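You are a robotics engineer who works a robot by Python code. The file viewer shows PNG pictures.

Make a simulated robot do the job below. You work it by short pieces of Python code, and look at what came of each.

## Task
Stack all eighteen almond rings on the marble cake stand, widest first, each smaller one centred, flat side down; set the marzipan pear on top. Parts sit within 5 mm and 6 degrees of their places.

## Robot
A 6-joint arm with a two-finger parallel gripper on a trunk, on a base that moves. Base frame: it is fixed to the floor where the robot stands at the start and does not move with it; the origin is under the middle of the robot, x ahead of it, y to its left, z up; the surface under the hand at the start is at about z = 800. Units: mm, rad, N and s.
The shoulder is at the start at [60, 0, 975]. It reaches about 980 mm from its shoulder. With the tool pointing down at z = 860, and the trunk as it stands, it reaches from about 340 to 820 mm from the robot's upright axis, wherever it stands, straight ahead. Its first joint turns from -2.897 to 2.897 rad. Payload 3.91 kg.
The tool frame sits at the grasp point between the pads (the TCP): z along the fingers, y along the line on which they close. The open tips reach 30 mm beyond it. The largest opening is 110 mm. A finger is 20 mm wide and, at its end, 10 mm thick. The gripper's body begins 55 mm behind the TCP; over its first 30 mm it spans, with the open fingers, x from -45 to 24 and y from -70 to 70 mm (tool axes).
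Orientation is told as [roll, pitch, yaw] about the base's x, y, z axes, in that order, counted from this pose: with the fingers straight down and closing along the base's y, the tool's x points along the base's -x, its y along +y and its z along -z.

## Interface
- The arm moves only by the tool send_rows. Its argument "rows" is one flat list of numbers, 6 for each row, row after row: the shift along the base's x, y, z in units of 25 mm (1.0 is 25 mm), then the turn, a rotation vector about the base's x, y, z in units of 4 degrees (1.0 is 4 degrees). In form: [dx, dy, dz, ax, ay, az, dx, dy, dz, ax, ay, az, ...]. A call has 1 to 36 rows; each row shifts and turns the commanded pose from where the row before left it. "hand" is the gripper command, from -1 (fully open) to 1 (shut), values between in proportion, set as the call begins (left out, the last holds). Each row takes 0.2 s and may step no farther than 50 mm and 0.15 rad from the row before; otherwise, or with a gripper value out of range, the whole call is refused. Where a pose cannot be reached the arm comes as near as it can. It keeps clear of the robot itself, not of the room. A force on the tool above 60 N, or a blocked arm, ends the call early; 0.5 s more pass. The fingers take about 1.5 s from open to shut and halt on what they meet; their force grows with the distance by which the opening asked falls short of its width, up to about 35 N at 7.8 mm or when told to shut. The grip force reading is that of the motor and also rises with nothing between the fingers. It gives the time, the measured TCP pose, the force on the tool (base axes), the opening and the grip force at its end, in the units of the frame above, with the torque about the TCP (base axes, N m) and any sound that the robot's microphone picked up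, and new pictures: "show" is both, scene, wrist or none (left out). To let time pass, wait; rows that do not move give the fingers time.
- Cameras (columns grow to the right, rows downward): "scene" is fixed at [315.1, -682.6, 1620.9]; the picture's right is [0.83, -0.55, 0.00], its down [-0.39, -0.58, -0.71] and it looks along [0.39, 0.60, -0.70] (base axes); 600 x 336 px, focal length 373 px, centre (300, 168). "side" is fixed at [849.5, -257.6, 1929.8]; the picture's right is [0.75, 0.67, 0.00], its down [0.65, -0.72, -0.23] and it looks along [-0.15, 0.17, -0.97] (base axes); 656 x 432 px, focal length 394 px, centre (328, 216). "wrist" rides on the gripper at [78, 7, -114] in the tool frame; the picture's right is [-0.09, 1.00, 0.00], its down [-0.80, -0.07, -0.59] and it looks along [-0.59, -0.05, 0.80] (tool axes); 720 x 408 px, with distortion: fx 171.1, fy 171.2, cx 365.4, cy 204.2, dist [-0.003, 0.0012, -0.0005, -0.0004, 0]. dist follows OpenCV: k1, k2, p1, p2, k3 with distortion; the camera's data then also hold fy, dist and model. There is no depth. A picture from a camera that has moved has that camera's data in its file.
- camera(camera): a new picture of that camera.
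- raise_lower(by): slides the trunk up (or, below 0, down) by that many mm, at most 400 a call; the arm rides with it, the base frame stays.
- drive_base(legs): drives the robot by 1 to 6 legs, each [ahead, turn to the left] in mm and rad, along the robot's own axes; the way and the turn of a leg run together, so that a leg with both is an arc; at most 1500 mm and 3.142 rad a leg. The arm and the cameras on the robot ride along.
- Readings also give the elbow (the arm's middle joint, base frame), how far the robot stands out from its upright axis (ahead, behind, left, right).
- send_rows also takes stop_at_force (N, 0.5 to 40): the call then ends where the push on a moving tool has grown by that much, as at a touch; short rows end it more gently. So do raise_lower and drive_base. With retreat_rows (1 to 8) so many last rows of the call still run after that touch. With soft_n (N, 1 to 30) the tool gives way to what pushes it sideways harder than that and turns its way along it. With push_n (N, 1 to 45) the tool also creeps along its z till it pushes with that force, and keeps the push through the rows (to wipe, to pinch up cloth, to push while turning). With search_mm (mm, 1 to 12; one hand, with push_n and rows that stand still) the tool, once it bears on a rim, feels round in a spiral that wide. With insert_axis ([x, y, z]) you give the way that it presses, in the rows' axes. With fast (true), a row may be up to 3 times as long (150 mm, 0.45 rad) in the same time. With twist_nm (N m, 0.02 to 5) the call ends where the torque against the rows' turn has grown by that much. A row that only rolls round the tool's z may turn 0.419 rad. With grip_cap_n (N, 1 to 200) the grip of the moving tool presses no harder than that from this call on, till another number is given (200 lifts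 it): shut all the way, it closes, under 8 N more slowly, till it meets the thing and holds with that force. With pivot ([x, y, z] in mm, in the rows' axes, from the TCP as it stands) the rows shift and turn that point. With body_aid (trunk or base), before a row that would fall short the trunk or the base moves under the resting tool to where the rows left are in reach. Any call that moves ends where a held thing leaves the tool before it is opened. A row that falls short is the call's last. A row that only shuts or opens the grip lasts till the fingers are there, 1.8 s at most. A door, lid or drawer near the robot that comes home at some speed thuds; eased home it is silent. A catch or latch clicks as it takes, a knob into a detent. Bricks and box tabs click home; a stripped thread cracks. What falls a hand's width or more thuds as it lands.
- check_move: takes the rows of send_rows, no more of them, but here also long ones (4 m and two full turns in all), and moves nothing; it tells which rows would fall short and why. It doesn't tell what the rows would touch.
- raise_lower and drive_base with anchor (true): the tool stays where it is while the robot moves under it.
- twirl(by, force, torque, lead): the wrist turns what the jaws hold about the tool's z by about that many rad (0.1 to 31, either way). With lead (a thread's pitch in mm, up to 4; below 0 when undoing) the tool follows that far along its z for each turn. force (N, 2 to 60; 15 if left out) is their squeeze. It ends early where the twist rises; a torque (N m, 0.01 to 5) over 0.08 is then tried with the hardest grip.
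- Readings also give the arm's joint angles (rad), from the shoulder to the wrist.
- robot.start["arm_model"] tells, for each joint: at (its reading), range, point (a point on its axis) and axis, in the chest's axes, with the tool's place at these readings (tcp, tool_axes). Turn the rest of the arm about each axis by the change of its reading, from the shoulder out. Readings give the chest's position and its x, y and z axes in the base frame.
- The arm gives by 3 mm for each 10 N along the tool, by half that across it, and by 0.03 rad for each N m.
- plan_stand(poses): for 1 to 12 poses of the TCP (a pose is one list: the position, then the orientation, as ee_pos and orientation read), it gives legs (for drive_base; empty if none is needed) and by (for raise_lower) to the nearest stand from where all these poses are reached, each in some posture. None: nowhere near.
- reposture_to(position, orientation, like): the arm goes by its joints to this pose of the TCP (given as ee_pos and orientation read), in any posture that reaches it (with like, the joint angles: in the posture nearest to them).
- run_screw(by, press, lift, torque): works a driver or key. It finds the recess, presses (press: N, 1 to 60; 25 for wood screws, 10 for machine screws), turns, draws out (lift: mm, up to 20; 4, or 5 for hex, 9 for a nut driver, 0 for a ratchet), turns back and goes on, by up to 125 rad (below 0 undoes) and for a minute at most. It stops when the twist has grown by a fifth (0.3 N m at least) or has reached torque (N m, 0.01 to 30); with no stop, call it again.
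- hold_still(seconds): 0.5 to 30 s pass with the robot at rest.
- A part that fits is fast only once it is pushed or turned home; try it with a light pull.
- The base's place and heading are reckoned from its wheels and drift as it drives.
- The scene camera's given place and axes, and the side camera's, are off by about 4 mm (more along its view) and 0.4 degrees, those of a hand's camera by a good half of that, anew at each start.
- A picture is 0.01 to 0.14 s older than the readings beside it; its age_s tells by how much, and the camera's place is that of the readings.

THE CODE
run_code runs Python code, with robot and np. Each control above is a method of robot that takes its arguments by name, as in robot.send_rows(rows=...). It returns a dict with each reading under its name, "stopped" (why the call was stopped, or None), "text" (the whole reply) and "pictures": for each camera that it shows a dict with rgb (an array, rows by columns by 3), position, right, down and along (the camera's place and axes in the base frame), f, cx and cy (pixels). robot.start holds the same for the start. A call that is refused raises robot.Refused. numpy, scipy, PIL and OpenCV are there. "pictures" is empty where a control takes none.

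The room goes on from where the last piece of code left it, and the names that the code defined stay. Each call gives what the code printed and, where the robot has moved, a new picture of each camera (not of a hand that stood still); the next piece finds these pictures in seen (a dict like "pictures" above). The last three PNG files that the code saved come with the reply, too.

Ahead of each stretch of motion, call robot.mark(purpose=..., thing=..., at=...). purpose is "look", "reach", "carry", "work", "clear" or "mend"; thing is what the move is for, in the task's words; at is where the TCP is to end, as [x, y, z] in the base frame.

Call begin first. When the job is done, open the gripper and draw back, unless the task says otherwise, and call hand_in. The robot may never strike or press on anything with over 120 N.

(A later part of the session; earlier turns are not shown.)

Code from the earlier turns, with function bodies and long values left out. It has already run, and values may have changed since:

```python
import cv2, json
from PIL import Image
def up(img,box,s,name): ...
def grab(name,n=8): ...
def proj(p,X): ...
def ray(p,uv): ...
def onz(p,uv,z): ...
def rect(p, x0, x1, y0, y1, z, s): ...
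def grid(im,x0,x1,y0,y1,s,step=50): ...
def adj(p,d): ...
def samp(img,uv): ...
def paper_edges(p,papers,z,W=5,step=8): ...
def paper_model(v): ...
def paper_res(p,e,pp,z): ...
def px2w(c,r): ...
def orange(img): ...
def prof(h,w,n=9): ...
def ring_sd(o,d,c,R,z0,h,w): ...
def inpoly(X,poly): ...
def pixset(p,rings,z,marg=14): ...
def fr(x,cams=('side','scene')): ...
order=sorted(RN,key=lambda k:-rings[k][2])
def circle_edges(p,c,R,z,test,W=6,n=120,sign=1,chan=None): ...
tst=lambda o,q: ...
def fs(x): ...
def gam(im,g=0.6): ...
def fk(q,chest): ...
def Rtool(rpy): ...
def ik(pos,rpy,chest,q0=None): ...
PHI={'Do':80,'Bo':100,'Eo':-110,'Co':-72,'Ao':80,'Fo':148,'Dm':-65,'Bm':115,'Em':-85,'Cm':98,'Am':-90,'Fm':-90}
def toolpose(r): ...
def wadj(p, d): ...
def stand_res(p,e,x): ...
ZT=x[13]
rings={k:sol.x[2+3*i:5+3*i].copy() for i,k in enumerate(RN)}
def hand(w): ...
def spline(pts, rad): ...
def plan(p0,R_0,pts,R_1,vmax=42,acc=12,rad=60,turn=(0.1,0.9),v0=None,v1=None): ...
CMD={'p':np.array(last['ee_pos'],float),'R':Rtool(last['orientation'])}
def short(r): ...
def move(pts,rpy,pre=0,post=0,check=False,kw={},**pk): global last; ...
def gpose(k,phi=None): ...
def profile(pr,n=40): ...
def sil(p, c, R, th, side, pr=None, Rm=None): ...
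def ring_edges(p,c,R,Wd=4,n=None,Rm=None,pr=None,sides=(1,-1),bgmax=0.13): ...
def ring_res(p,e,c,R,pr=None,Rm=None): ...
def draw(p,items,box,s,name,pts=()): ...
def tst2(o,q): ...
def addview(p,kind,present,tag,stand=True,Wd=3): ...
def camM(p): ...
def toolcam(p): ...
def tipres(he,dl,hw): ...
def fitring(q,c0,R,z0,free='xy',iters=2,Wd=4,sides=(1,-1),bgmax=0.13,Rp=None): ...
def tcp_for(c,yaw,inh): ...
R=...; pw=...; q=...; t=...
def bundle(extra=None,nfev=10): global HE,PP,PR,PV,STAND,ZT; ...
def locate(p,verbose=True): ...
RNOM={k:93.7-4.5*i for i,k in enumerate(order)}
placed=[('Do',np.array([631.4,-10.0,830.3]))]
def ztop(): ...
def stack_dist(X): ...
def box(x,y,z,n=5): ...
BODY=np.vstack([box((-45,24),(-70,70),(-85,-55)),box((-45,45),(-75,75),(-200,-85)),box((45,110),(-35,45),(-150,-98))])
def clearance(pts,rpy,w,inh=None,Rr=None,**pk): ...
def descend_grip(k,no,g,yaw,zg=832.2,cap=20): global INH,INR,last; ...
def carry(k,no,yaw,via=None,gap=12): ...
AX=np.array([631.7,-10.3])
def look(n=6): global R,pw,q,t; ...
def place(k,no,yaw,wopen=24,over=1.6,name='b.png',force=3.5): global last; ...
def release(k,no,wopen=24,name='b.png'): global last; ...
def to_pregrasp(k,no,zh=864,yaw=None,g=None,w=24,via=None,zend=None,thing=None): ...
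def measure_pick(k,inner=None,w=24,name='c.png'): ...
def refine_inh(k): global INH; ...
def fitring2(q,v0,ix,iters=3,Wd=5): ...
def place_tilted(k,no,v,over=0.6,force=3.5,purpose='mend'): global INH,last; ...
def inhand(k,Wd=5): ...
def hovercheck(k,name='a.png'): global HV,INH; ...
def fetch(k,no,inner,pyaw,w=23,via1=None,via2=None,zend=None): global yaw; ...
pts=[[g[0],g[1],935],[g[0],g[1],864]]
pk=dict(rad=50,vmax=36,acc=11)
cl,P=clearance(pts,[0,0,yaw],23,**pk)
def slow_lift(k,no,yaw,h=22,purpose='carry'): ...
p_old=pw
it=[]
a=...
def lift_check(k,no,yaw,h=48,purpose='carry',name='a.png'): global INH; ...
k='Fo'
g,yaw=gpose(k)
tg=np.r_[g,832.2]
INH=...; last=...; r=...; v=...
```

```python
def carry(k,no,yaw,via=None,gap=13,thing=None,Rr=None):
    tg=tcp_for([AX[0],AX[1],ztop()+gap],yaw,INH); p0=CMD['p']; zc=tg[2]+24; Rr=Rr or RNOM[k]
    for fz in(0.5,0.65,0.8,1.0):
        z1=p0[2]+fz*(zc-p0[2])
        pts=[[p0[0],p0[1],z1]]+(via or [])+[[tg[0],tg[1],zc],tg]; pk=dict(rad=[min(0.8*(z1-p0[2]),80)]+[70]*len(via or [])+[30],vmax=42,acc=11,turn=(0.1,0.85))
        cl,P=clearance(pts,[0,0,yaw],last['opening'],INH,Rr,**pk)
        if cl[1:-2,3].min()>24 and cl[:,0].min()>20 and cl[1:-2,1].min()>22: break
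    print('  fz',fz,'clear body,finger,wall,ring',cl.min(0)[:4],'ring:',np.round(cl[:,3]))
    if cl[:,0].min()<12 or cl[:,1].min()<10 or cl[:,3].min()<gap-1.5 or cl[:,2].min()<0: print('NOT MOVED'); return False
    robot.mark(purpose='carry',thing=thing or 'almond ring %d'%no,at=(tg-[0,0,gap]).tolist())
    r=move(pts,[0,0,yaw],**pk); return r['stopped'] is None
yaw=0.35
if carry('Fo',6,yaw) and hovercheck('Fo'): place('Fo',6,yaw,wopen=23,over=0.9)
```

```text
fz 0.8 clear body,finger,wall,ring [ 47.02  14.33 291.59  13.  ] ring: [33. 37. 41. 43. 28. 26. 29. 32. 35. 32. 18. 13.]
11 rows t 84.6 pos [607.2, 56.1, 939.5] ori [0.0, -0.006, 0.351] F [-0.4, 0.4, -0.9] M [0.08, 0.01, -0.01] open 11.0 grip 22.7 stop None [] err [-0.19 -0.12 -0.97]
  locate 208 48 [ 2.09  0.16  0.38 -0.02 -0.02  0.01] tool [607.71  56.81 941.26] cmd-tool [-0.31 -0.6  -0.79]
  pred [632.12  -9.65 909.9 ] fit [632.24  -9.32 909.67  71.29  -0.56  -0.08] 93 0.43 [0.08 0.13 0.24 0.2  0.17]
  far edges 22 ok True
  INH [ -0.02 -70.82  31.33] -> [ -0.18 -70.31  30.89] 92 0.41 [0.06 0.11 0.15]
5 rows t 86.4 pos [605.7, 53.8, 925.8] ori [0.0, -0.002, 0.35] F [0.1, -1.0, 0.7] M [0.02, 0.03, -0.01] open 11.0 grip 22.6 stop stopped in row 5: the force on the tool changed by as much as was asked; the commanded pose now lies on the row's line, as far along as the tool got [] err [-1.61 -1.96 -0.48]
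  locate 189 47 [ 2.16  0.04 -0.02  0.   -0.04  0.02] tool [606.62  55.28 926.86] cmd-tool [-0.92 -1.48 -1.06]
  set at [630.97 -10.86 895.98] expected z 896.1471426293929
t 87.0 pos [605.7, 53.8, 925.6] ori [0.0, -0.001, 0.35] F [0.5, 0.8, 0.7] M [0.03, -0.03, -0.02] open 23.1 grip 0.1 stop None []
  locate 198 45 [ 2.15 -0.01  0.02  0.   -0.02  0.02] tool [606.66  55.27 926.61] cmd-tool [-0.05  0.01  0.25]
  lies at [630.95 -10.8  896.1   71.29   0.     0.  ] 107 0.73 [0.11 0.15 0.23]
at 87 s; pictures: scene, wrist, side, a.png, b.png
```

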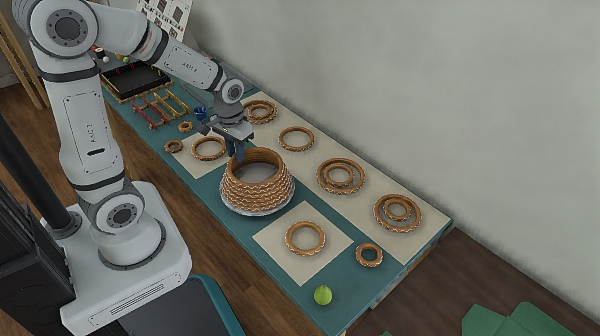

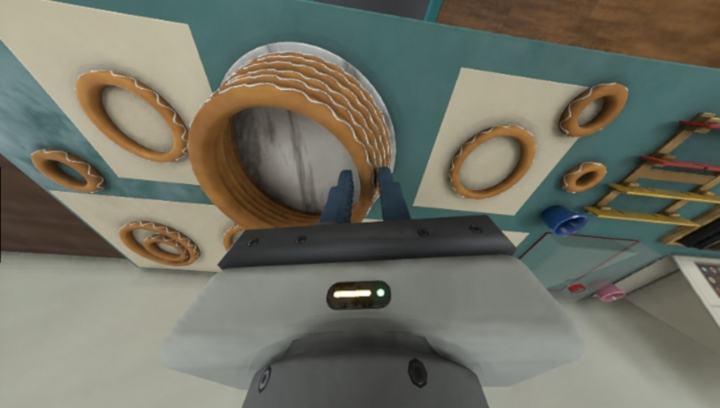

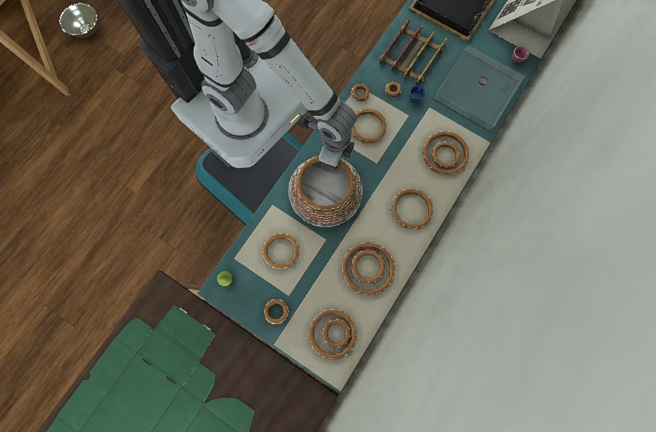

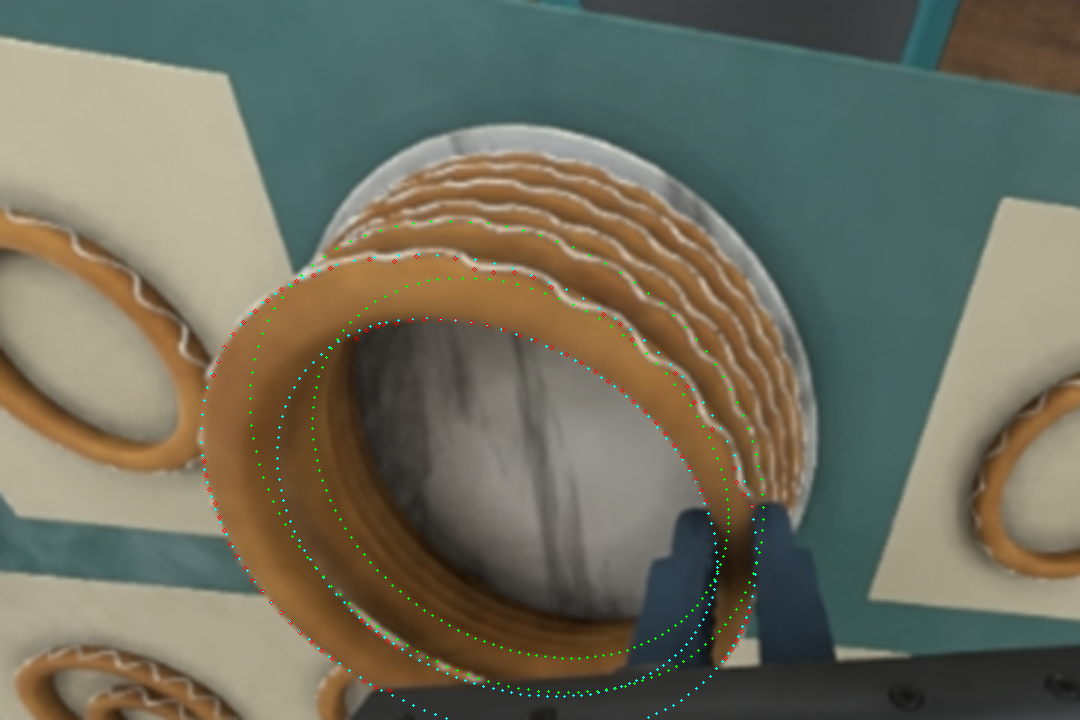

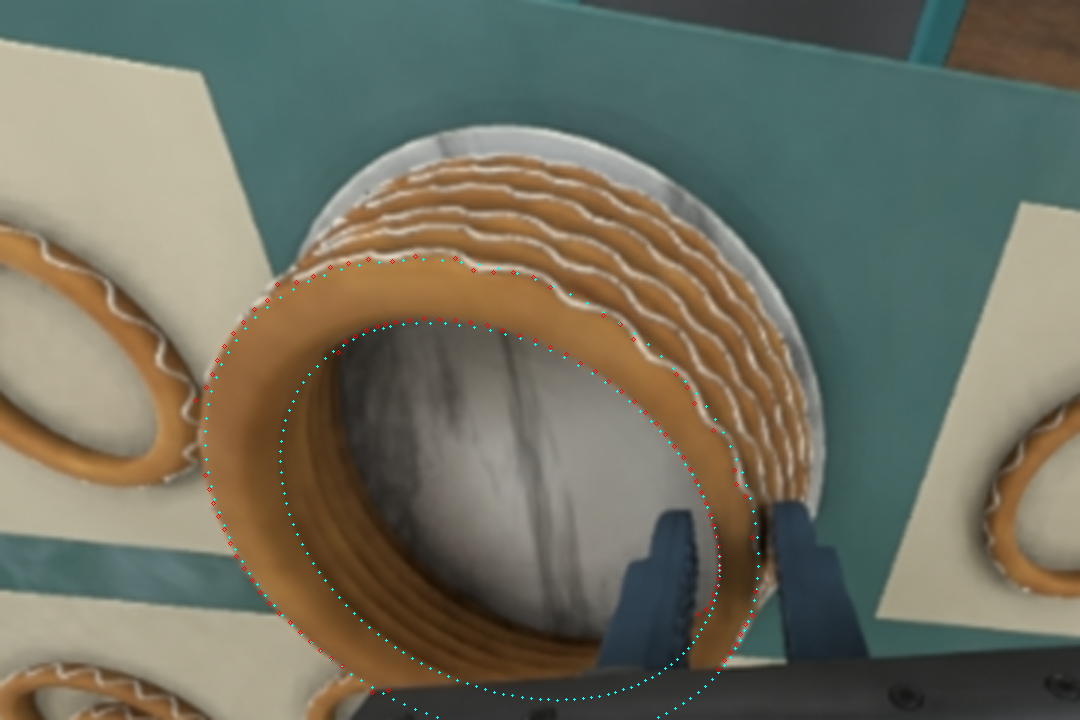

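```python
def fetch(k,no,inner,pyaw,w=23,via1=None,via2=None,zend=None):
    global yaw
    if not to_pregrasp(k,no,w=w,via=via1,zend=zend): return False
    if not measure_pick(k,inner,w): print('CHECK'); return False
    g,yaw=gpose(k)
    if not descend_grip(k,no,g,yaw,zg=832.2,cap=25): print('CHECK GRIP'); return False
    if not lift_check(k,no,yaw): return False
    yaw=pyaw
    if not carry(k,no,yaw,via=via2): return False
    return hovercheck(k)
if fetch('Dm',7,'Di',0.2,w=22.5): place('Dm',7,yaw,wopen=23,over=0.8)
```

```text
clear body,wall [72.57 29.06] fingers [  0.   0.  14.  36.  36.  36.  36.  49.  82. 120. 159. 187. 184. 175. 171. 171.]
15 rows t 90.4 pos [897.6, -159.9, 861.8] ori [0.0, 0.004, 0.431] F [0.3, 0.1, 0.0] M [0.03, 0.04, -0.01] open 23.1 grip 0.2 stop None [] err [-1.3 -1.  -2.2]
  locate 68 0 [-0.51 -0.14 -0.72 -0.09  0.01 -0.04] tool [ 897.76 -159.56  863.16] cmd-tool [1.13 0.66 0.84]
   Dm [870.26 -97.27  67.04] 172 0.35 was [870.64 -98.31  66.85] nom 66.7
   Di [866.56 -93.52  40.13] 108 0.41 was [866.63 -94.6   39.96] nom 39.7
   finger to inner ring 3.8
  step [  0.83   1.53 -30.96]
6 rows t 92.3 pos [900.3, -158.0, 831.4] ori [0.0, 0.004, 0.431] F [-0.2, 0.2, 0.5] M [-0.02, -0.01, -0.01] open 23.1 grip 0.1 stop None [] err [ 1.71  0.02 -0.8 ]
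t 93.3 pos [901.4, -159.1, 832.5] ori [0.0, 0.003, 0.433] F [-1.0, 0.1, 0.7] M [-0.02, 0.03, -0.02] open 10.9 grip 22.7 stop None []
  locate 36 0 [-0.07 -0.13  0.23 -0.02 -0.02 -0.04] tool [ 900.29 -158.86  831.92] cmd-tool [-1.7   0.84  0.28]
  held [876.08 -96.94 800.41  67.04   0.     0.  ] 101 0.5604339484549705 INH [-4.06 66.41 31.41]
6 rows t 95.0 pos [900.0, -157.9, 879.1] ori [0.001, 0.002, 0.431] F [-0.1, -0.9, 0.1] M [0.0, -0.01, -0.02] open 10.9 grip 22.4 stop None [] err [-0.29  0.96 -0.82]
  locate 76 3 [-0.44 -0.16 -0.38 -0.01 -0.01 -0.03] tool [ 900.43 -158.33  880.16] cmd-tool [-0.13 -0.53 -0.24]
  pred [876.26 -96.45 848.55] fit [876.14 -96.44 848.5   67.04  -0.5    0.23] 122 0.51 [0.07 0.13 0.28 0.22 0.25] inh [-3.96 66.46 31.46]
  fz 0.8 clear body,finger,wall,ring [99.43 14.43 27.46 13.  ] ring: [79. 81. 88. 92. 75. 42. 26. 29. 32. 35. 32. 18. 13.]
12 rows t 97.7 pos [639.7, -76.1, 953.6] ori [0.002, 0.001, 0.199] F [-0.5, 1.0, 0.2] M [-0.06, 0.02, -0.01] open 10.9 grip 22.5 stop None [] err [-1.27  0.11  0.12]
  locate 290 44 [ 0.03  0.42 -0.16  0.07 -0.03 -0.05] tool [640.36 -75.62 953.88] cmd-tool [ 0.61 -0.59 -0.41]
  pred [631.21  -9.72 922.4 ] fit [631.08  -9.84 922.04  67.04   0.44   0.59] 98 0.44 [0.06 0.15 0.27 0.2  0.22]
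  far edges 25 ok True
  INH [-4.01 66.43 31.43] -> [-3.85 66.41 31.47] 100 0.48 [0.06 0.13 0.17]
5 rows t 99.0 pos [640.7, -76.3, 938.4] ori [0.002, 0.001, 0.199] F [-0.1, -0.9, 0.7] M [-0.04, 0.01, -0.02] open 10.9 grip 22.5 stop None [] err [-0.27 -0.14 -1.35]
  locate 293 43 [ 0.92  0.97 -0.42 -0.05 -0.13  0.06] tool [641.55 -76.29 940.32] cmd-tool [-0.58  0.13 -0.57]
  set at [632.28 -10.44 908.8 ] expected z 909.0436240728371
t 99.7 pos [641.4, -76.7, 937.8] ori [0.002, 0.001, 0.199] F [-0.7, -0.4, -0.4] M [0.02, 0.01, -0.03] open 23.0 grip 0.1 stop None []
  locate 280 41 [ 1.47 -0.32  0.23 -0.09 -0.02 -0.12] tool [641.54 -76.26 938.8 ] cmd-tool [ 0.02 -0.03  1.52]
  lies at [632.2  -10.56 908.61  67.04   0.     0.  ] 105 0.79 [0.11 0.17 0.25]
at 100 s; pictures: scene, wrist, side, c.png, a.png, b.png
```

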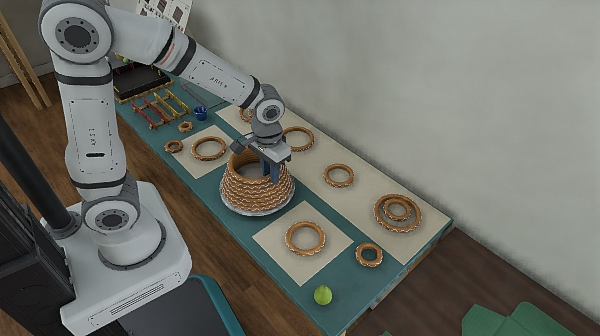

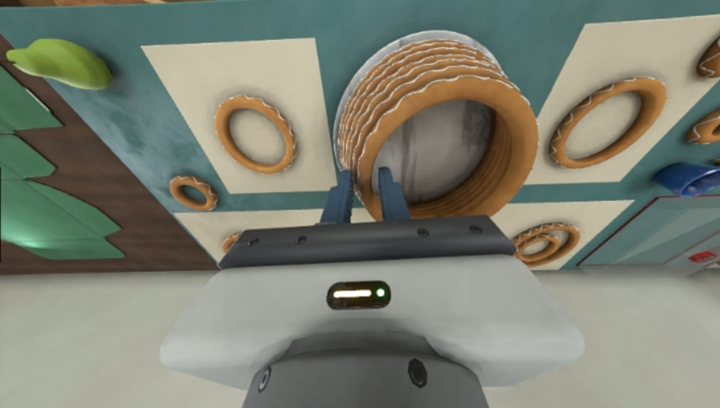

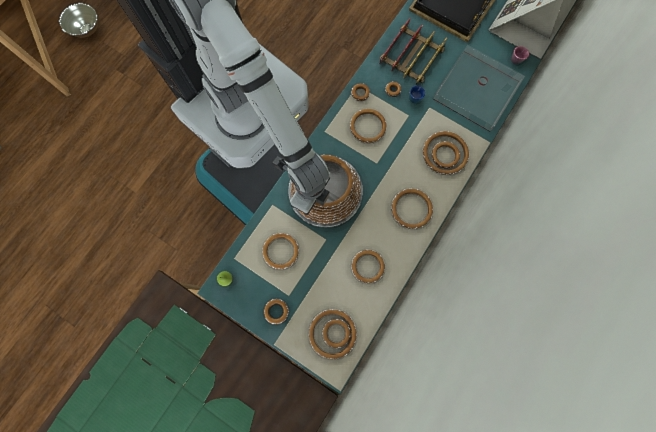

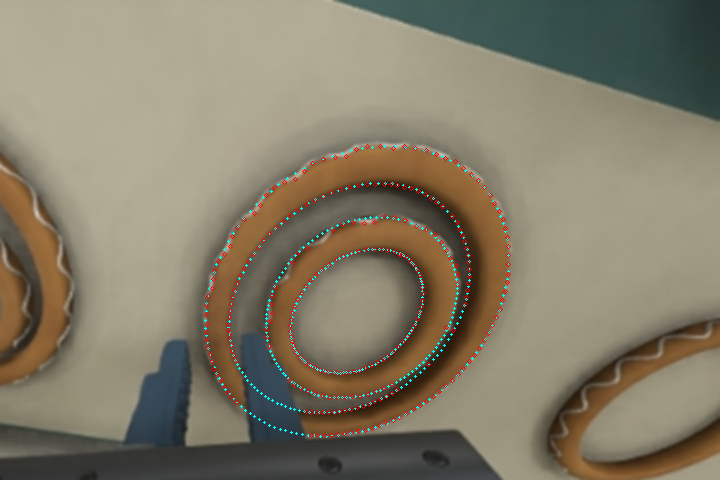

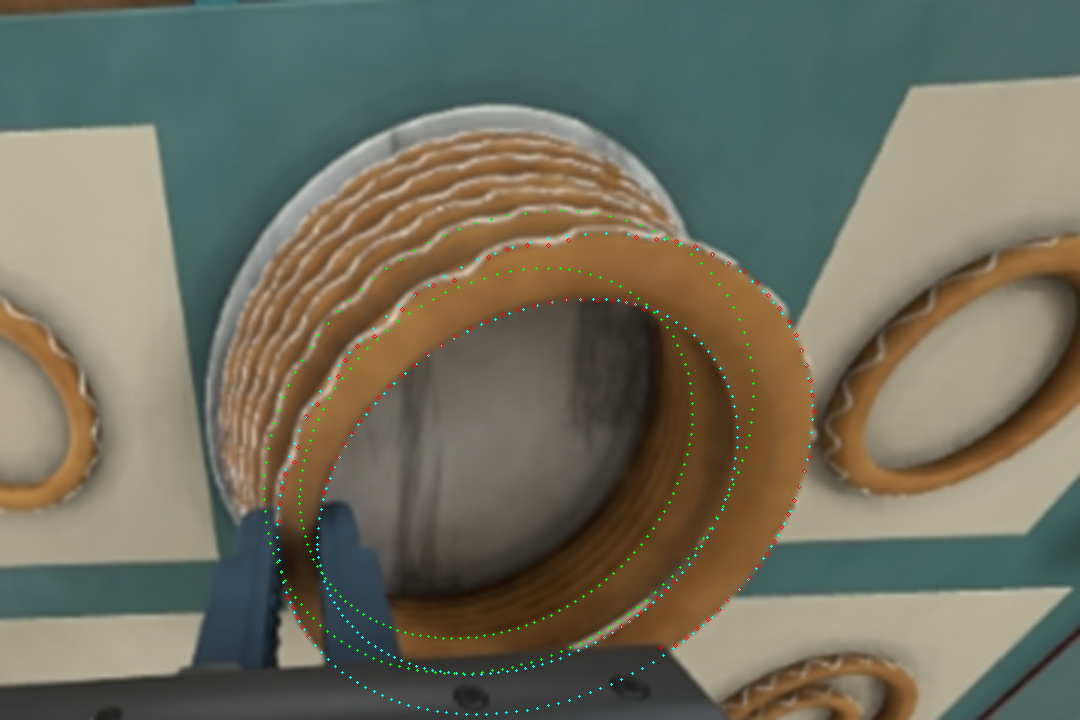

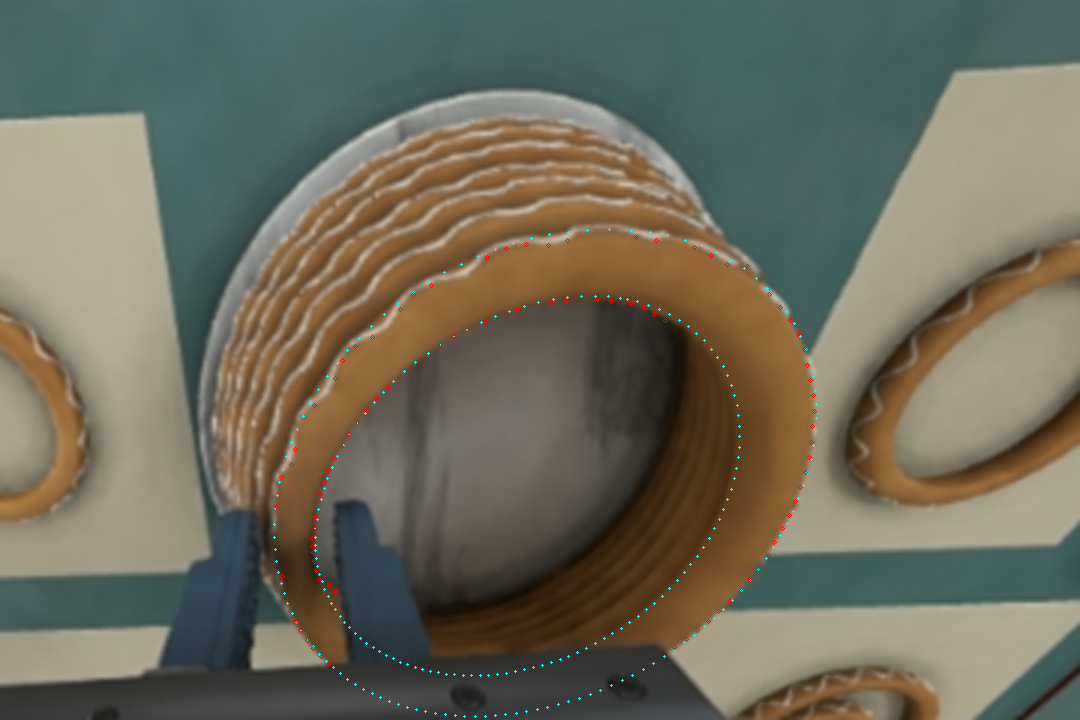

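```python
def fetch(k,no,inner,pyaw,w=23,via1=None,via2=None,zend=None):
    global yaw
    if not to_pregrasp(k,no,w=w,via=via1,zend=zend): return False
    if not measure_pick(k,inner,w): print('CHECK'); return False
    g,yaw=gpose(k)
    if not descend_grip(k,no,g,yaw,zg=833.2,cap=25): print('CHECK GRIP'); return False
    if not lift_check(k,no,yaw): return False
    yaw=pyaw
    if not carry(k,no,yaw,via=via2): return False
    return hovercheck(k)
rings['Bm']=np.array([821.3,325.2,62.5])
if fetch('Bm',8,'Bi',0.15,w=22.5): place('Bm',8,yaw,wopen=22,over=0.6)
```

```text
clear body,wall [72.1  53.51] fingers [  0.   0.  15.  36.  35.  35.  36.  63. 103. 145. 188. 231. 273. 302. 302. 295. 292. 292.]
17 rows t 103.6 pos [793.2, 381.9, 863.5] ori [0.001, -0.002, 0.433] F [0.1, 0.2, 0.1] M [-0.02, 0.0, -0.01] open 23.0 grip 0.0 stop None [] err [-1.69  0.06 -0.5 ]
  locate 39 0 [ 0.06 -0.31 -0.11 -0.01 -0.   -0.01] tool [794.72 381.96 865.65] cmd-tool [ 0.17 -0.12 -1.65]
   Bm [821.54 325.3   62.96] 153 0.34 was [821.3 325.2  62.5] nom 62.2
   Bi [825.82 319.57  35.87] 84 0.4 was [825.81 320.29  35.24] nom 35.2
   finger to inner ring 6.1
  step [  0.22   0.39 -32.45]
6 rows t 105.6 pos [795.3, 382.6, 832.8] ori [0.001, -0.002, 0.433] F [0.6, -0.5, -0.1] M [0.03, 0.01, 0.02] open 23.0 grip 0.1 stop None [] err [ 0.37  0.24 -0.4 ]
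t 106.8 pos [794.5, 381.9, 831.0] ori [0.002, 0.0, 0.436] F [-0.3, 0.1, 0.5] M [-0.03, 0.02, -0.01] open 10.8 grip 22.8 stop None []
  locate 22 0 [-0.07  0.57  0.21  0.01 -0.    0.01] tool [792.72 382.02 832.11] cmd-tool [2.21 0.34 1.09]
  held [818.69 325.95 800.41  62.96   0.     0.  ] 105 0.5471535718434363 INH [  0.1  -61.8   31.69]
6 rows t 108.2 pos [793.8, 381.2, 880.7] ori [0.004, 0.002, 0.436] F [-0.4, 0.5, 0.1] M [0.02, 0.01, 0.01] open 10.8 grip 23.3 stop None [] err [ 1.08 -0.82  0.59]
  locate 45 0 [ 1.19  0.33 -0.02  0.01 -0.02 -0.01] tool [794.11 382.28 881.52] cmd-tool [-1.38 -0.26 -1.41]
  pred [820.08 326.27 849.73] fit [820.15 325.67 848.18  62.96  -0.2    0.06] 134 0.57 [0.12 0.15 0.31 0.27 0.19] inh [  0.3  -62.37  33.24]
  fz 0.8 clear body,finger,wall,ring [100.47  15.47  54.22  13.  ] ring: [210. 210. 213. 215. 205. 172. 133.  95.  57.  30.  31.  33.  35.  31.  18.  13.]
15 rows t 111.7 pos [622.5, 51.2, 965.2] ori [0.0, 0.002, 0.146] F [0.0, -0.2, -0.9] M [0.04, 0.0, 0.01] open 10.8 grip 23.2 stop None [] err [-0.12  0.08 -1.97]
  locate 284 48 [ 0.55 -0.32 -0.25  0.14 -0.03 -0.01] tool [623.56  50.99 966.4 ] cmd-tool [-0.94  0.13  0.77]
  pred [632.31 -10.49 933.95] fit [632.32 -10.56 933.14  62.96  -0.9    0.94] 83 0.55 [0.11 0.19 0.33 0.3  0.29]
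  far edges 26 ok True
  INH [  0.2  -62.09  32.47] -> [  0.17 -62.25  32.82] 82 0.53 [0.09 0.16 0.22]
5 rows t 112.9 pos [622.1, 51.5, 952.5] ori [0.001, 0.002, 0.145] F [0.9, 0.6, -0.8] M [0.05, 0.0, -0.04] open 10.8 grip 22.8 stop None [] err [-0.81  0.2  -1.31]
  locate 292 52 [ 0.09 -0.16  0.29  0.01 -0.05 -0.05] tool [623.25  51.78 954.08] cmd-tool [-0.34 -0.48 -0.26]
  set at [632.05  -9.81 921.35] expected z 921.7040339703117
t 113.5 pos [622.1, 51.4, 952.4] ori [0.001, 0.002, 0.145] F [-0.6, 0.0, -0.1] M [-0.02, -0.03, -0.01] open 21.9 grip 0.1 stop None []
  locate 291 49 [ 0.14 -0.14  0.28  0.01 -0.05 -0.05] tool [623.29  51.72 953.86] cmd-tool [-0.04  0.06  0.22]
  lies at [632.06  -9.61 920.55  62.96   0.     0.  ] 97 0.95 [0.16 0.22 0.35]
at 114 s; pictures: scene, wrist, side, c.png, a.png, b.png
```

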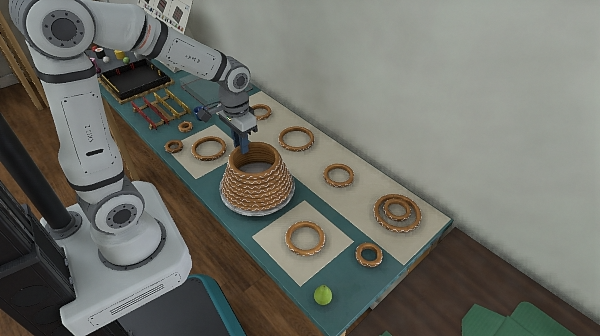

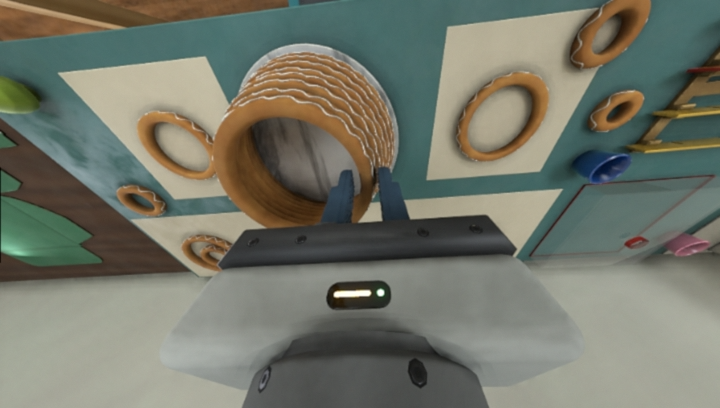

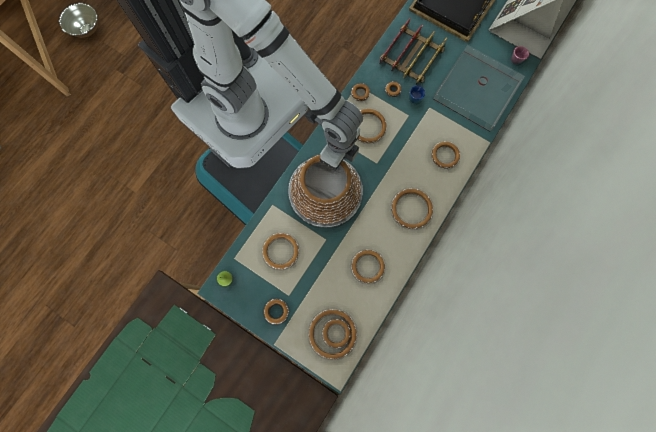

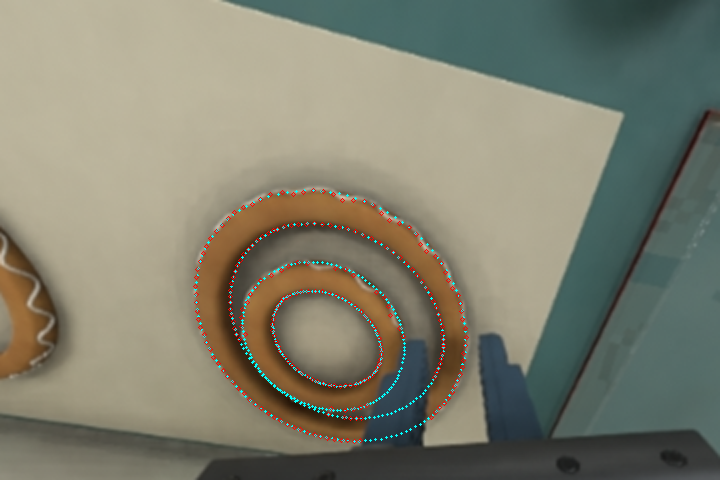

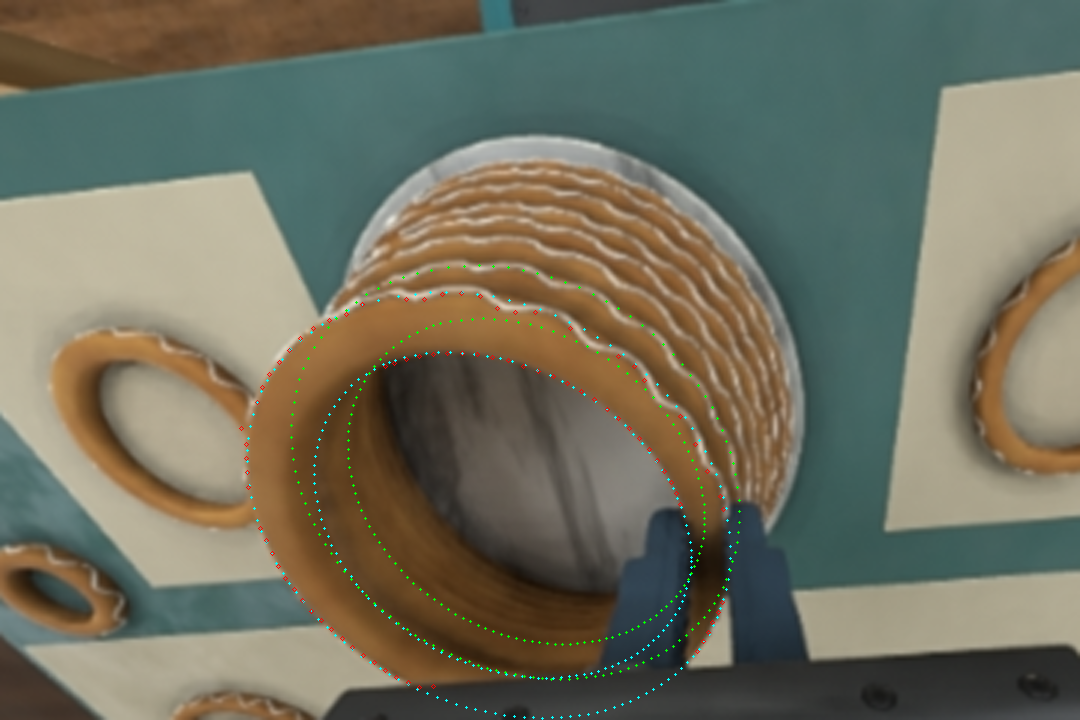

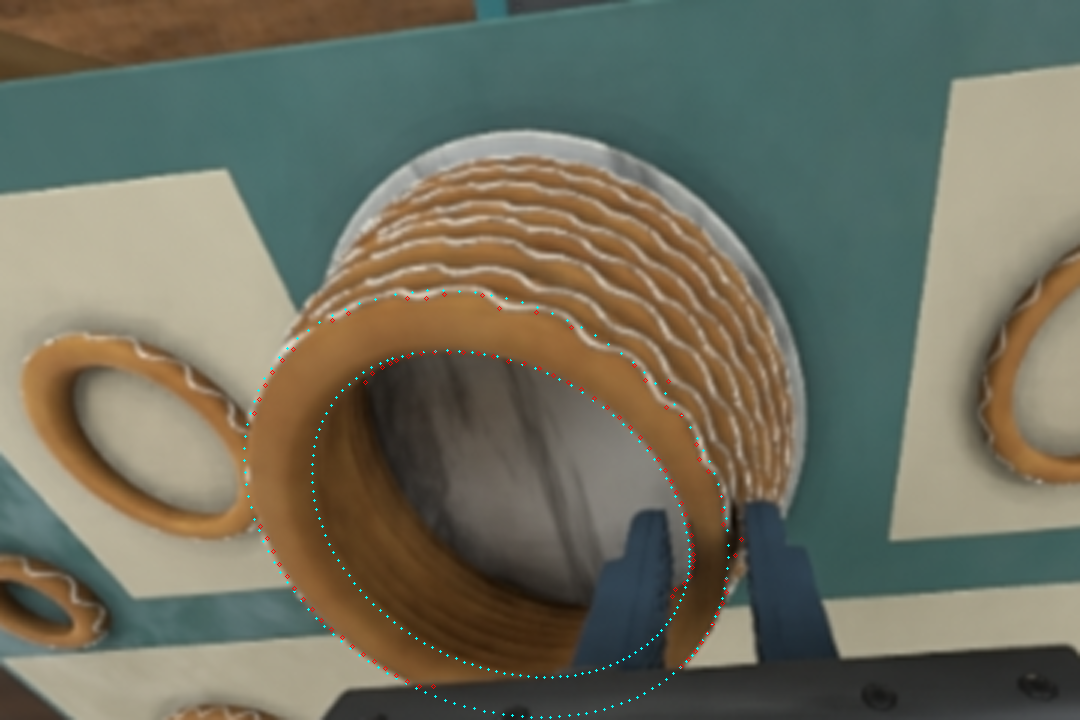

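```python
RNOM={k:93.85-4.487*i for i,k in enumerate(order)}
def ztop(): return 0.5*(830.3+13.0*len(placed))+0.5*(placed[-1][1][2]+13.0)
def measure_pick(k,inner=None,w=24,name='c.png'):
    global q,t
    look(); it=[]; ok=True
    v,e,sd,sg,Rm=fitring(q,rings[k],RNOM[k],ZT,'xyz'); dz=float(np.clip(0.5*(ZT-v[2]),-1,1)); print('   height by ring size',round(v[2],1))
    q=adj(q,np.array([0,0,dz,0,0,0])); t=t+[0,0,dz]; CMD['p']=t.copy()
    for kk in [k]+([inner] if inner else []):
        v,e,sd,sg,Rm=fitring(q,rings[kk],RNOM[kk],ZT,'xyR'); print('  ',kk,v[[0,1,3]],len(e),round(sd,2),'was',rings[kk],'nom',round(RNOM[kk],1)); it.append((v[:3],v[3],Rm,e,(0,255,255)))
        if np.linalg.norm(v[:2]-rings[kk][:2])>4.5 or len(e)<36 or sd>1.2 or abs(v[3]-RNOM[kk])>1.3: ok=False
        else: rings[kk]=np.r_[v[:2],0.5*(v[3]+RNOM[kk])]
    if k in PHI:
        g,yaw=gpose(k)
        if inner:
            a=np.radians(PHI[k]); f=g-np.array([np.cos(a),np.sin(a)])*(w/2+10); m=np.linalg.norm(f-rings[inner][:2])-rings[inner][2]-6.8; print('   finger to inner ring',round(m,1)); ok&=m>1.5
    u=proj(q,np.r_[rings[k][:2],ZT]); x0=int(np.clip(u[0]-170,0,720-360))
    draw(q,it,(x0,0,x0+360,240),2,name)
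    return ok
if fetch('Em',9,'Ei',0.09,w=22.5): place('Em',9,yaw,wopen=22,over=0.7)
```

```text
clear body,wall [74.91 45.72] fingers [  0.   0.  17.  35.  34.  33.  34.  62. 101. 141. 182. 223. 264. 303. 329. 326. 320. 318. 317.]
18 rows t 117.5 pos [925.7, -355.6, 863.5] ori [0.001, -0.002, 0.089] F [0.2, 0.2, -0.4] M [0.0, 0.0, 0.0] open 21.9 grip 0.1 stop None [] err [-0.58 -0.67 -0.5 ]
  locate 24 0 [-0.    0.03 -0.01  0.    0.    0.  ] tool [ 924.79 -354.76  863.99] cmd-tool [ 1.49 -0.17  0.01]
   height by ring size 800.6
   Em [ 913.15 -297.52   57.99] 136 0.41 was [ 921.22 -297.09   58.06] nom 58.0
   Ei [ 920.25 -289.85   31.1 ] 73 0.43 was [ 919.72 -289.93   30.76] nom 31.0
   finger to inner ring 6.2
CHECK
at 118 s; pictures: scene, wrist, side, c.png
```

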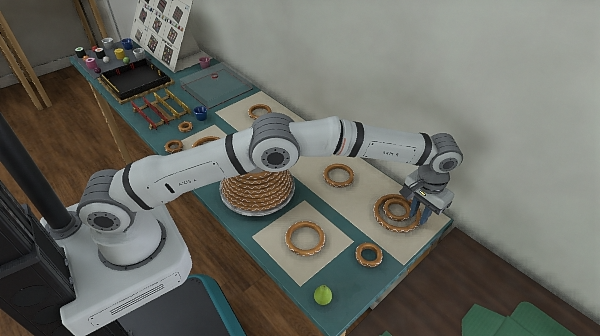

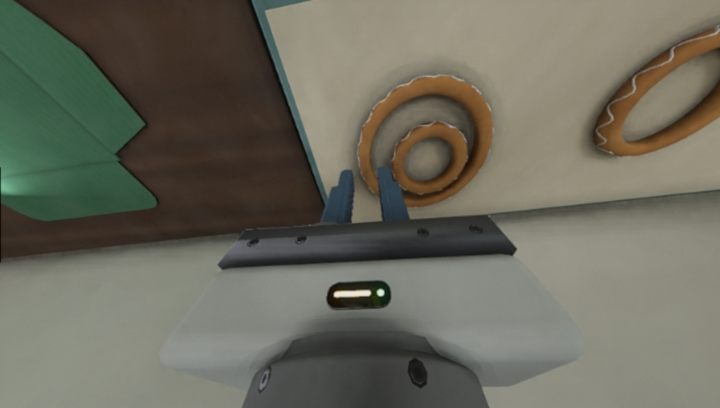

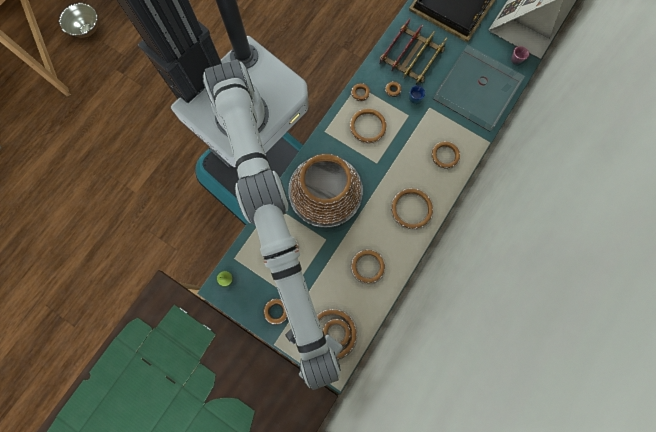

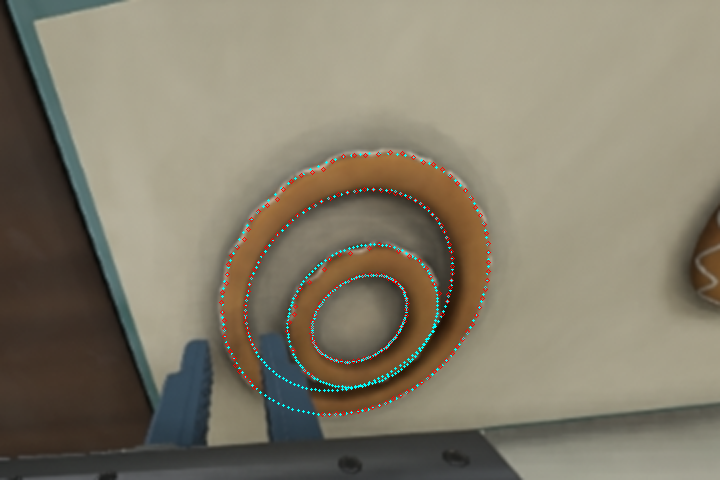

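```python
def finish(k,no,pyaw,g=None,gyaw=None,wopen=22,zg=833.2,cap=25,via=None):
    global yaw
    if g is None: g,yaw=gpose(k)
    else: yaw=gyaw
    if not descend_grip(k,no,g,yaw,zg=zg,cap=cap): print('CHECK GRIP'); return False
    if not lift_check(k,no,yaw): return False
    yaw=pyaw
    if not carry(k,no,yaw,via=via): return False
    return hovercheck(k) and place(k,no,yaw,wopen=wopen,over=0.7)
rings['Em']=np.array([913.15,-297.52,58.0])
finish('Em',9,0.09)
```

```text
step [ -6.58  -0.54 -30.72]
6 rows t 119.4 pos [919.0, -356.3, 832.6] ori [0.003, -0.002, 0.089] F [0.0, 0.2, -0.5] M [0.02, 0.01, -0.02] open 21.9 grip 0.1 stop None [] err [ 0.79 -1.   -0.6 ]
t 120.9 pos [918.0, -357.2, 833.4] ori [0.001, -0.004, 0.089] F [-0.8, -0.3, 1.3] M [-0.04, -0.11, -0.02] open 11.0 grip 20.9 stop None []
  locate 26 0 [-0.08  0.93 -0.27  0.01  0.01  0.01] tool [ 918.67 -355.24  833.81] cmd-tool [-0.47 -0.06 -0.61]
  held [ 909.23 -298.55  800.41   58.      0.      0.  ] 110 0.5418315174724126 INH [ 4.55 57.32 33.33]
6 rows t 122.5 pos [919.4, -356.6, 881.4] ori [0.002, -0.004, 0.09] F [0.0, 0.6, -0.7] M [-0.03, -0.02, 0.03] open 11.0 grip 21.5 stop None [] err [ 0.73 -1.36 -0.41]
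  locate 35 0 [-1.33  1.05 -0.11  0.02  0.01 -0.01] tool [ 919.1  -355.35  882.62] cmd-tool [-0.43  0.11 -0.81]
  pred [ 909.51 -298.64  849.31] fit [ 909.28 -298.77  849.26   58.      0.36    0.3 ] 140 0.53 [0.06 0.13 0.24 0.22 0.21] inh [ 4.78 57.21 33.39]
  fz 0.8 clear body,finger,wall,ring [101.53  16.53  52.88  13.18] ring: [228. 229. 231. 234. 229. 202. 166. 130.  94.  58.  31.  31.  33.  35.  32.  18.  13.]
16 rows t 126.0 pos [642.5, -68.6, 978.3] ori [0.002, -0.002, 0.09] F [0.1, 0.1, -0.2] M [-0.06, 0.01, -0.01] open 11.0 grip 21.1 stop None [] err [ 1.01 -1.68 -2.18]
  locate 275 44 [ 0.09  0.35 -0.97  0.05 -0.15  0.02] tool [642.87 -67.71 979.74] cmd-tool [-1.37  0.8   0.74]
  pred [633.2  -11.06 946.4 ] fit [633.3  -11.09 946.3   58.     0.62   1.12] 88 0.61 [0.1  0.21 0.45 0.41 0.37]
  far edges 28 ok True
  INH [ 4.66 57.27 33.36] -> [ 4.54 57.36 33.13] 84 0.58 [0.09 0.16 0.26]
5 rows t 127.3 pos [640.1, -68.7, 965.9] ori [0.004, -0.006, 0.09] F [-0.3, 0.2, 3.1] M [0.03, -0.11, 0.01] open 11.0 grip 20.7 stop None [] err [-1.18 -1.67 -0.69]
  locate 278 43 [ 0.32  0.9  -0.17 -0.03 -0.05 -0.02] tool [641.01 -66.56 967.63] cmd-tool [ 0.26 -0.47 -1.04]
  set at [631.56  -9.8  934.48] expected z 934.1237696078887
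t 128.3 pos [640.6, -67.4, 964.6] ori [-0.002, 0.001, 0.09] F [0.7, 0.1, 0.1] M [0.0, -0.01, 0.02] open 22.4 grip 0.2 stop None []
  locate 275 43 [ 0.58 -0.29 -1.36 -0.1  -0.06  0.03] tool [641.15 -66.25 966.38] cmd-tool [-0.14 -0.31  1.25]
  lies at [631.62 -10.   934.71  58.     0.     0.  ] 95 0.65 [0.09 0.13 0.22]
at 128 s; pictures: scene, wrist, side, a.png, b.png
```

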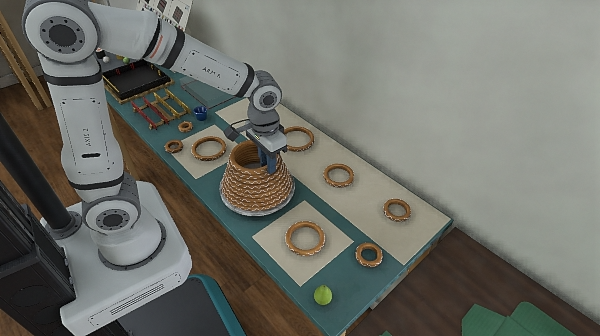

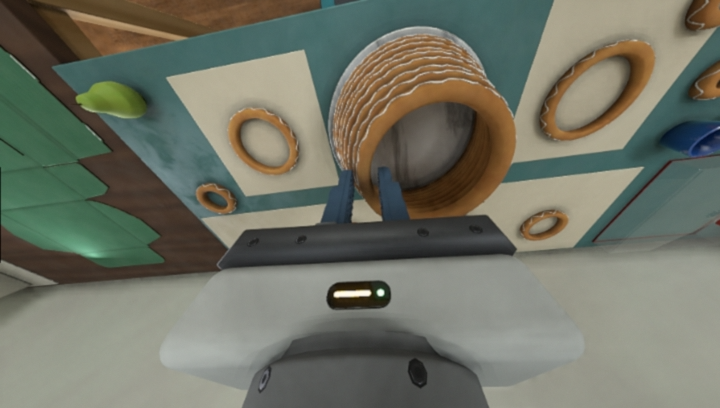

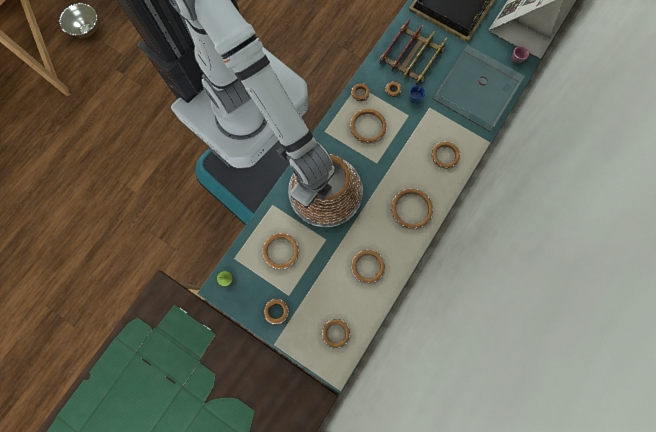

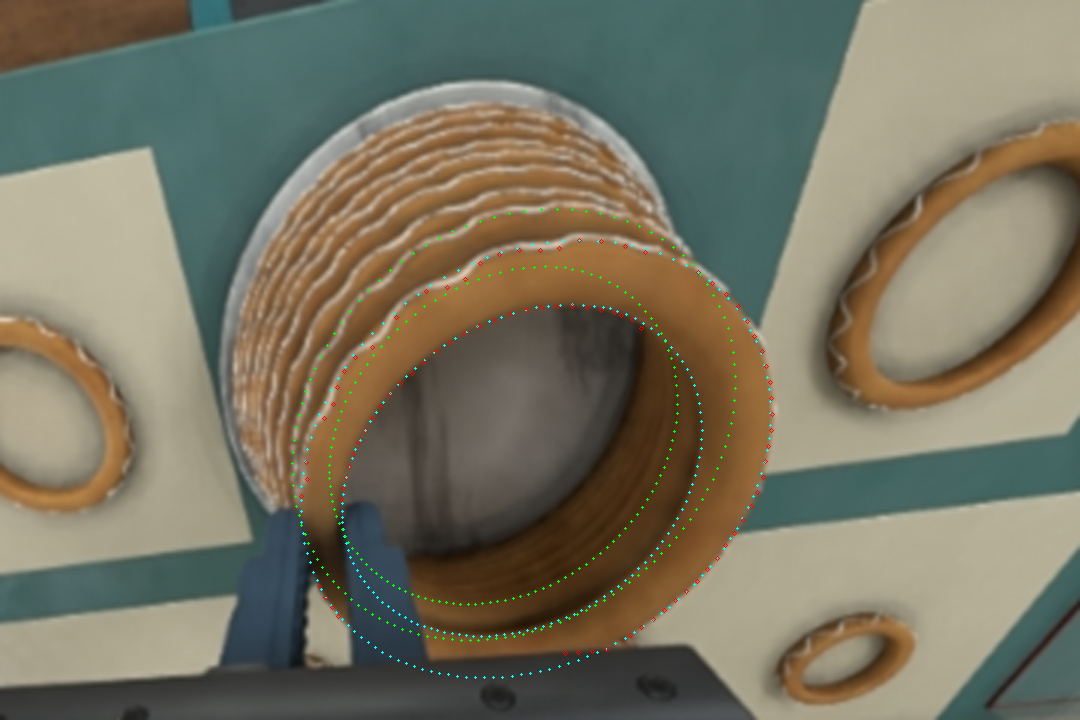

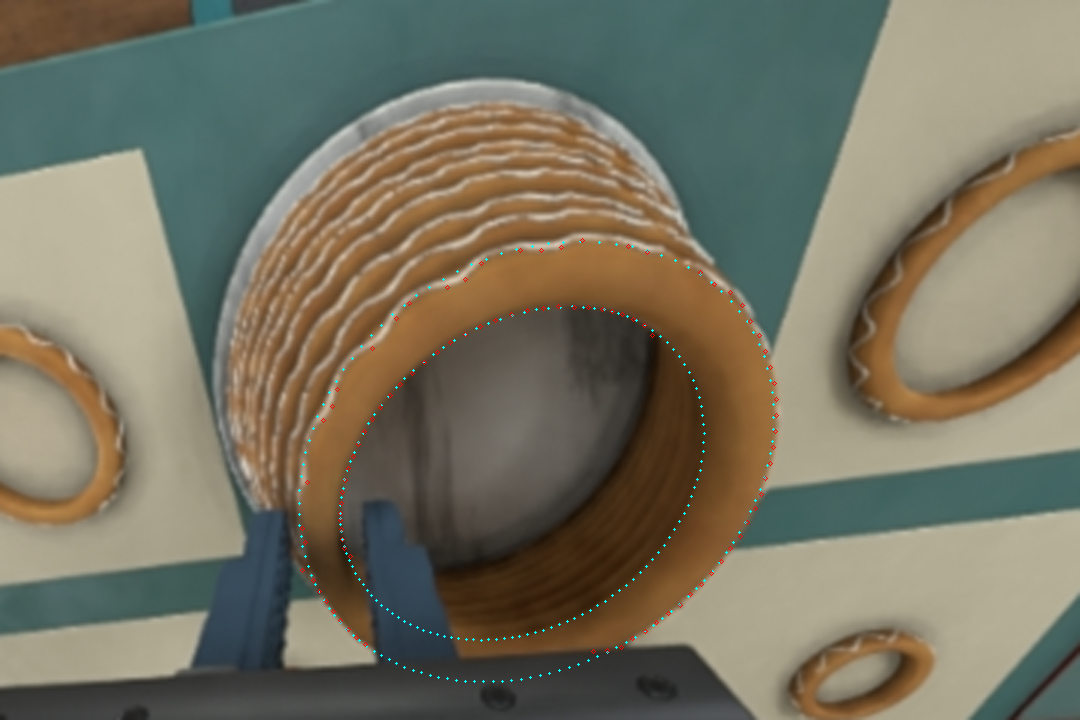

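```python
PHI['Cm']=95; PHI['Am']=90; PHI['Fm']=-95
if fetch('Cm',10,None,0.0,w=26): place('Cm',10,yaw,wopen=22,over=0.4)
```

```text
clear body,wall [73.79 45.51] fingers [  0.   0.  16.  34.  30.  27.  45.  80. 116. 153. 175. 167. 158. 155. 154.]
14 rows t 131.5 pos [848.8, 172.9, 861.7] ori [-0.001, 0.001, 0.09] F [0.2, 0.7, 0.6] M [0.0, -0.01, 0.04] open 26.1 grip 0.0 stop None [] err [-0.06 -1.6  -2.3 ]
  locate 58 0 [-0.08 -0.41 -0.58 -0.05  0.   -0.12] tool [848.94 173.73 863.63] cmd-tool [-0.08  0.77  0.37]
   height by ring size 800.9
   Cm [853.6  121.09  53.58] 146 0.33 was [853.52 121.22  53.49] nom 53.5
  step [ -0.     0.67 -30.17]
5 rows t 133.4 pos [848.4, 173.8, 832.3] ori [-0.001, 0.001, 0.09] F [-1.0, 0.0, -0.4] M [-0.01, 0.01, 0.0] open 26.1 grip 0.0 stop None [] err [-0.54 -0.61 -0.9 ]
t 134.7 pos [848.9, 174.0, 832.2] ori [-0.001, 0.001, 0.09] F [-0.1, -0.4, 0.9] M [-0.03, -0.03, 0.0] open 14.6 grip 20.2 stop None []
  locate 16 0 [ 0.02 -0.11 -0.19 -0.01  0.01 -0.  ] tool [849.97 174.22 833.03] cmd-tool [-1.03  0.19  0.17]
  held [856.29 120.9  800.41  53.52   0.     0.  ] 119 0.43126888997715923 INH [ -1.6  -53.58  32.76]
6 rows t 136.2 pos [847.6, 174.2, 880.2] ori [-0.001, 0.001, 0.09] F [0.1, -0.2, -0.7] M [0.03, 0.0, 0.04] open 14.6 grip 20.9 stop None [] err [-2.37 -0.02 -0.83]
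  locate 73 5 [ 0.44 -0.55 -0.21 -0.03 -0.01 -0.01] tool [848.19 173.85 881.38] cmd-tool [ 1.78  0.37 -0.34]
  pred [854.48 120.55 848.73] fit [854.29 120.65 848.4   53.52  -0.44   0.01] 125 0.54 [0.11 0.14 0.26 0.27 0.23] inh [ -1.43 -53.47  33.08]
  fz 0.8 clear body,finger,wall,ring [100.77  15.77  46.26  12.85] ring: [ 92.  93.  99. 108. 107.  89.  58.  27.  26.  30.  34.  31.  18.  13.]
13 rows t 139.2 pos [629.8, 44.2, 991.0] ori [-0.001, 0.0, -0.004] F [-0.6, 0.1, -0.9] M [0.03, -0.02, 0.02] open 14.6 grip 20.7 stop None [] err [-0.38  0.98 -2.37]
  locate 266 48 [ 0.58  0.03 -0.83 -0.04  0.02  0.04] tool [631.68  44.76 992.1 ] cmd-tool [-1.49 -1.54  1.26]
  pred [632.92  -8.82 959.26] fit [633.04  -8.55 959.18  53.52  -0.9    1.2 ] 69 0.39 [0.11 0.13 0.22 0.24 0.28]
  far edges 22 ok True
  INH [ -1.52 -53.52  32.92] -> [ -1.75 -53.48  32.84] 70 0.52 [0.12 0.17 0.24]
5 rows t 140.5 pos [626.8, 41.7, 980.8] ori [-0.001, 0.0, -0.004] F [0.4, 1.2, -1.1] M [0.01, 0.02, 0.0] open 14.6 grip 20.4 stop None [] err [-3.48 -1.55  0.97]
  locate 268 52 [-0.5   0.51  0.04 -0.02  0.1   0.09] tool [628.37  42.39 981.11] cmd-tool [ 1.91  0.86 -1.29]
  set at [629.83 -11.15 948.33] expected z 947.4468875449538
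t 141.4 pos [627.8, 42.1, 980.0] ori [-0.001, 0.0, -0.004] F [0.1, -0.5, 0.3] M [-0.01, 0.0, 0.04] open 22.6 grip 0.0 stop None []
  locate 268 51 [-0.09  0.66  0.9   0.    0.03  0.01] tool [628.96  42.24 981.66] cmd-tool [-0.59  0.15 -0.55]
  lies at [629.97 -10.69 947.79  53.52   0.     0.  ] 81 0.8 [0.17 0.26 0.41]
at 141 s; pictures: scene, wrist, side, c.png, a.png, b.png
```

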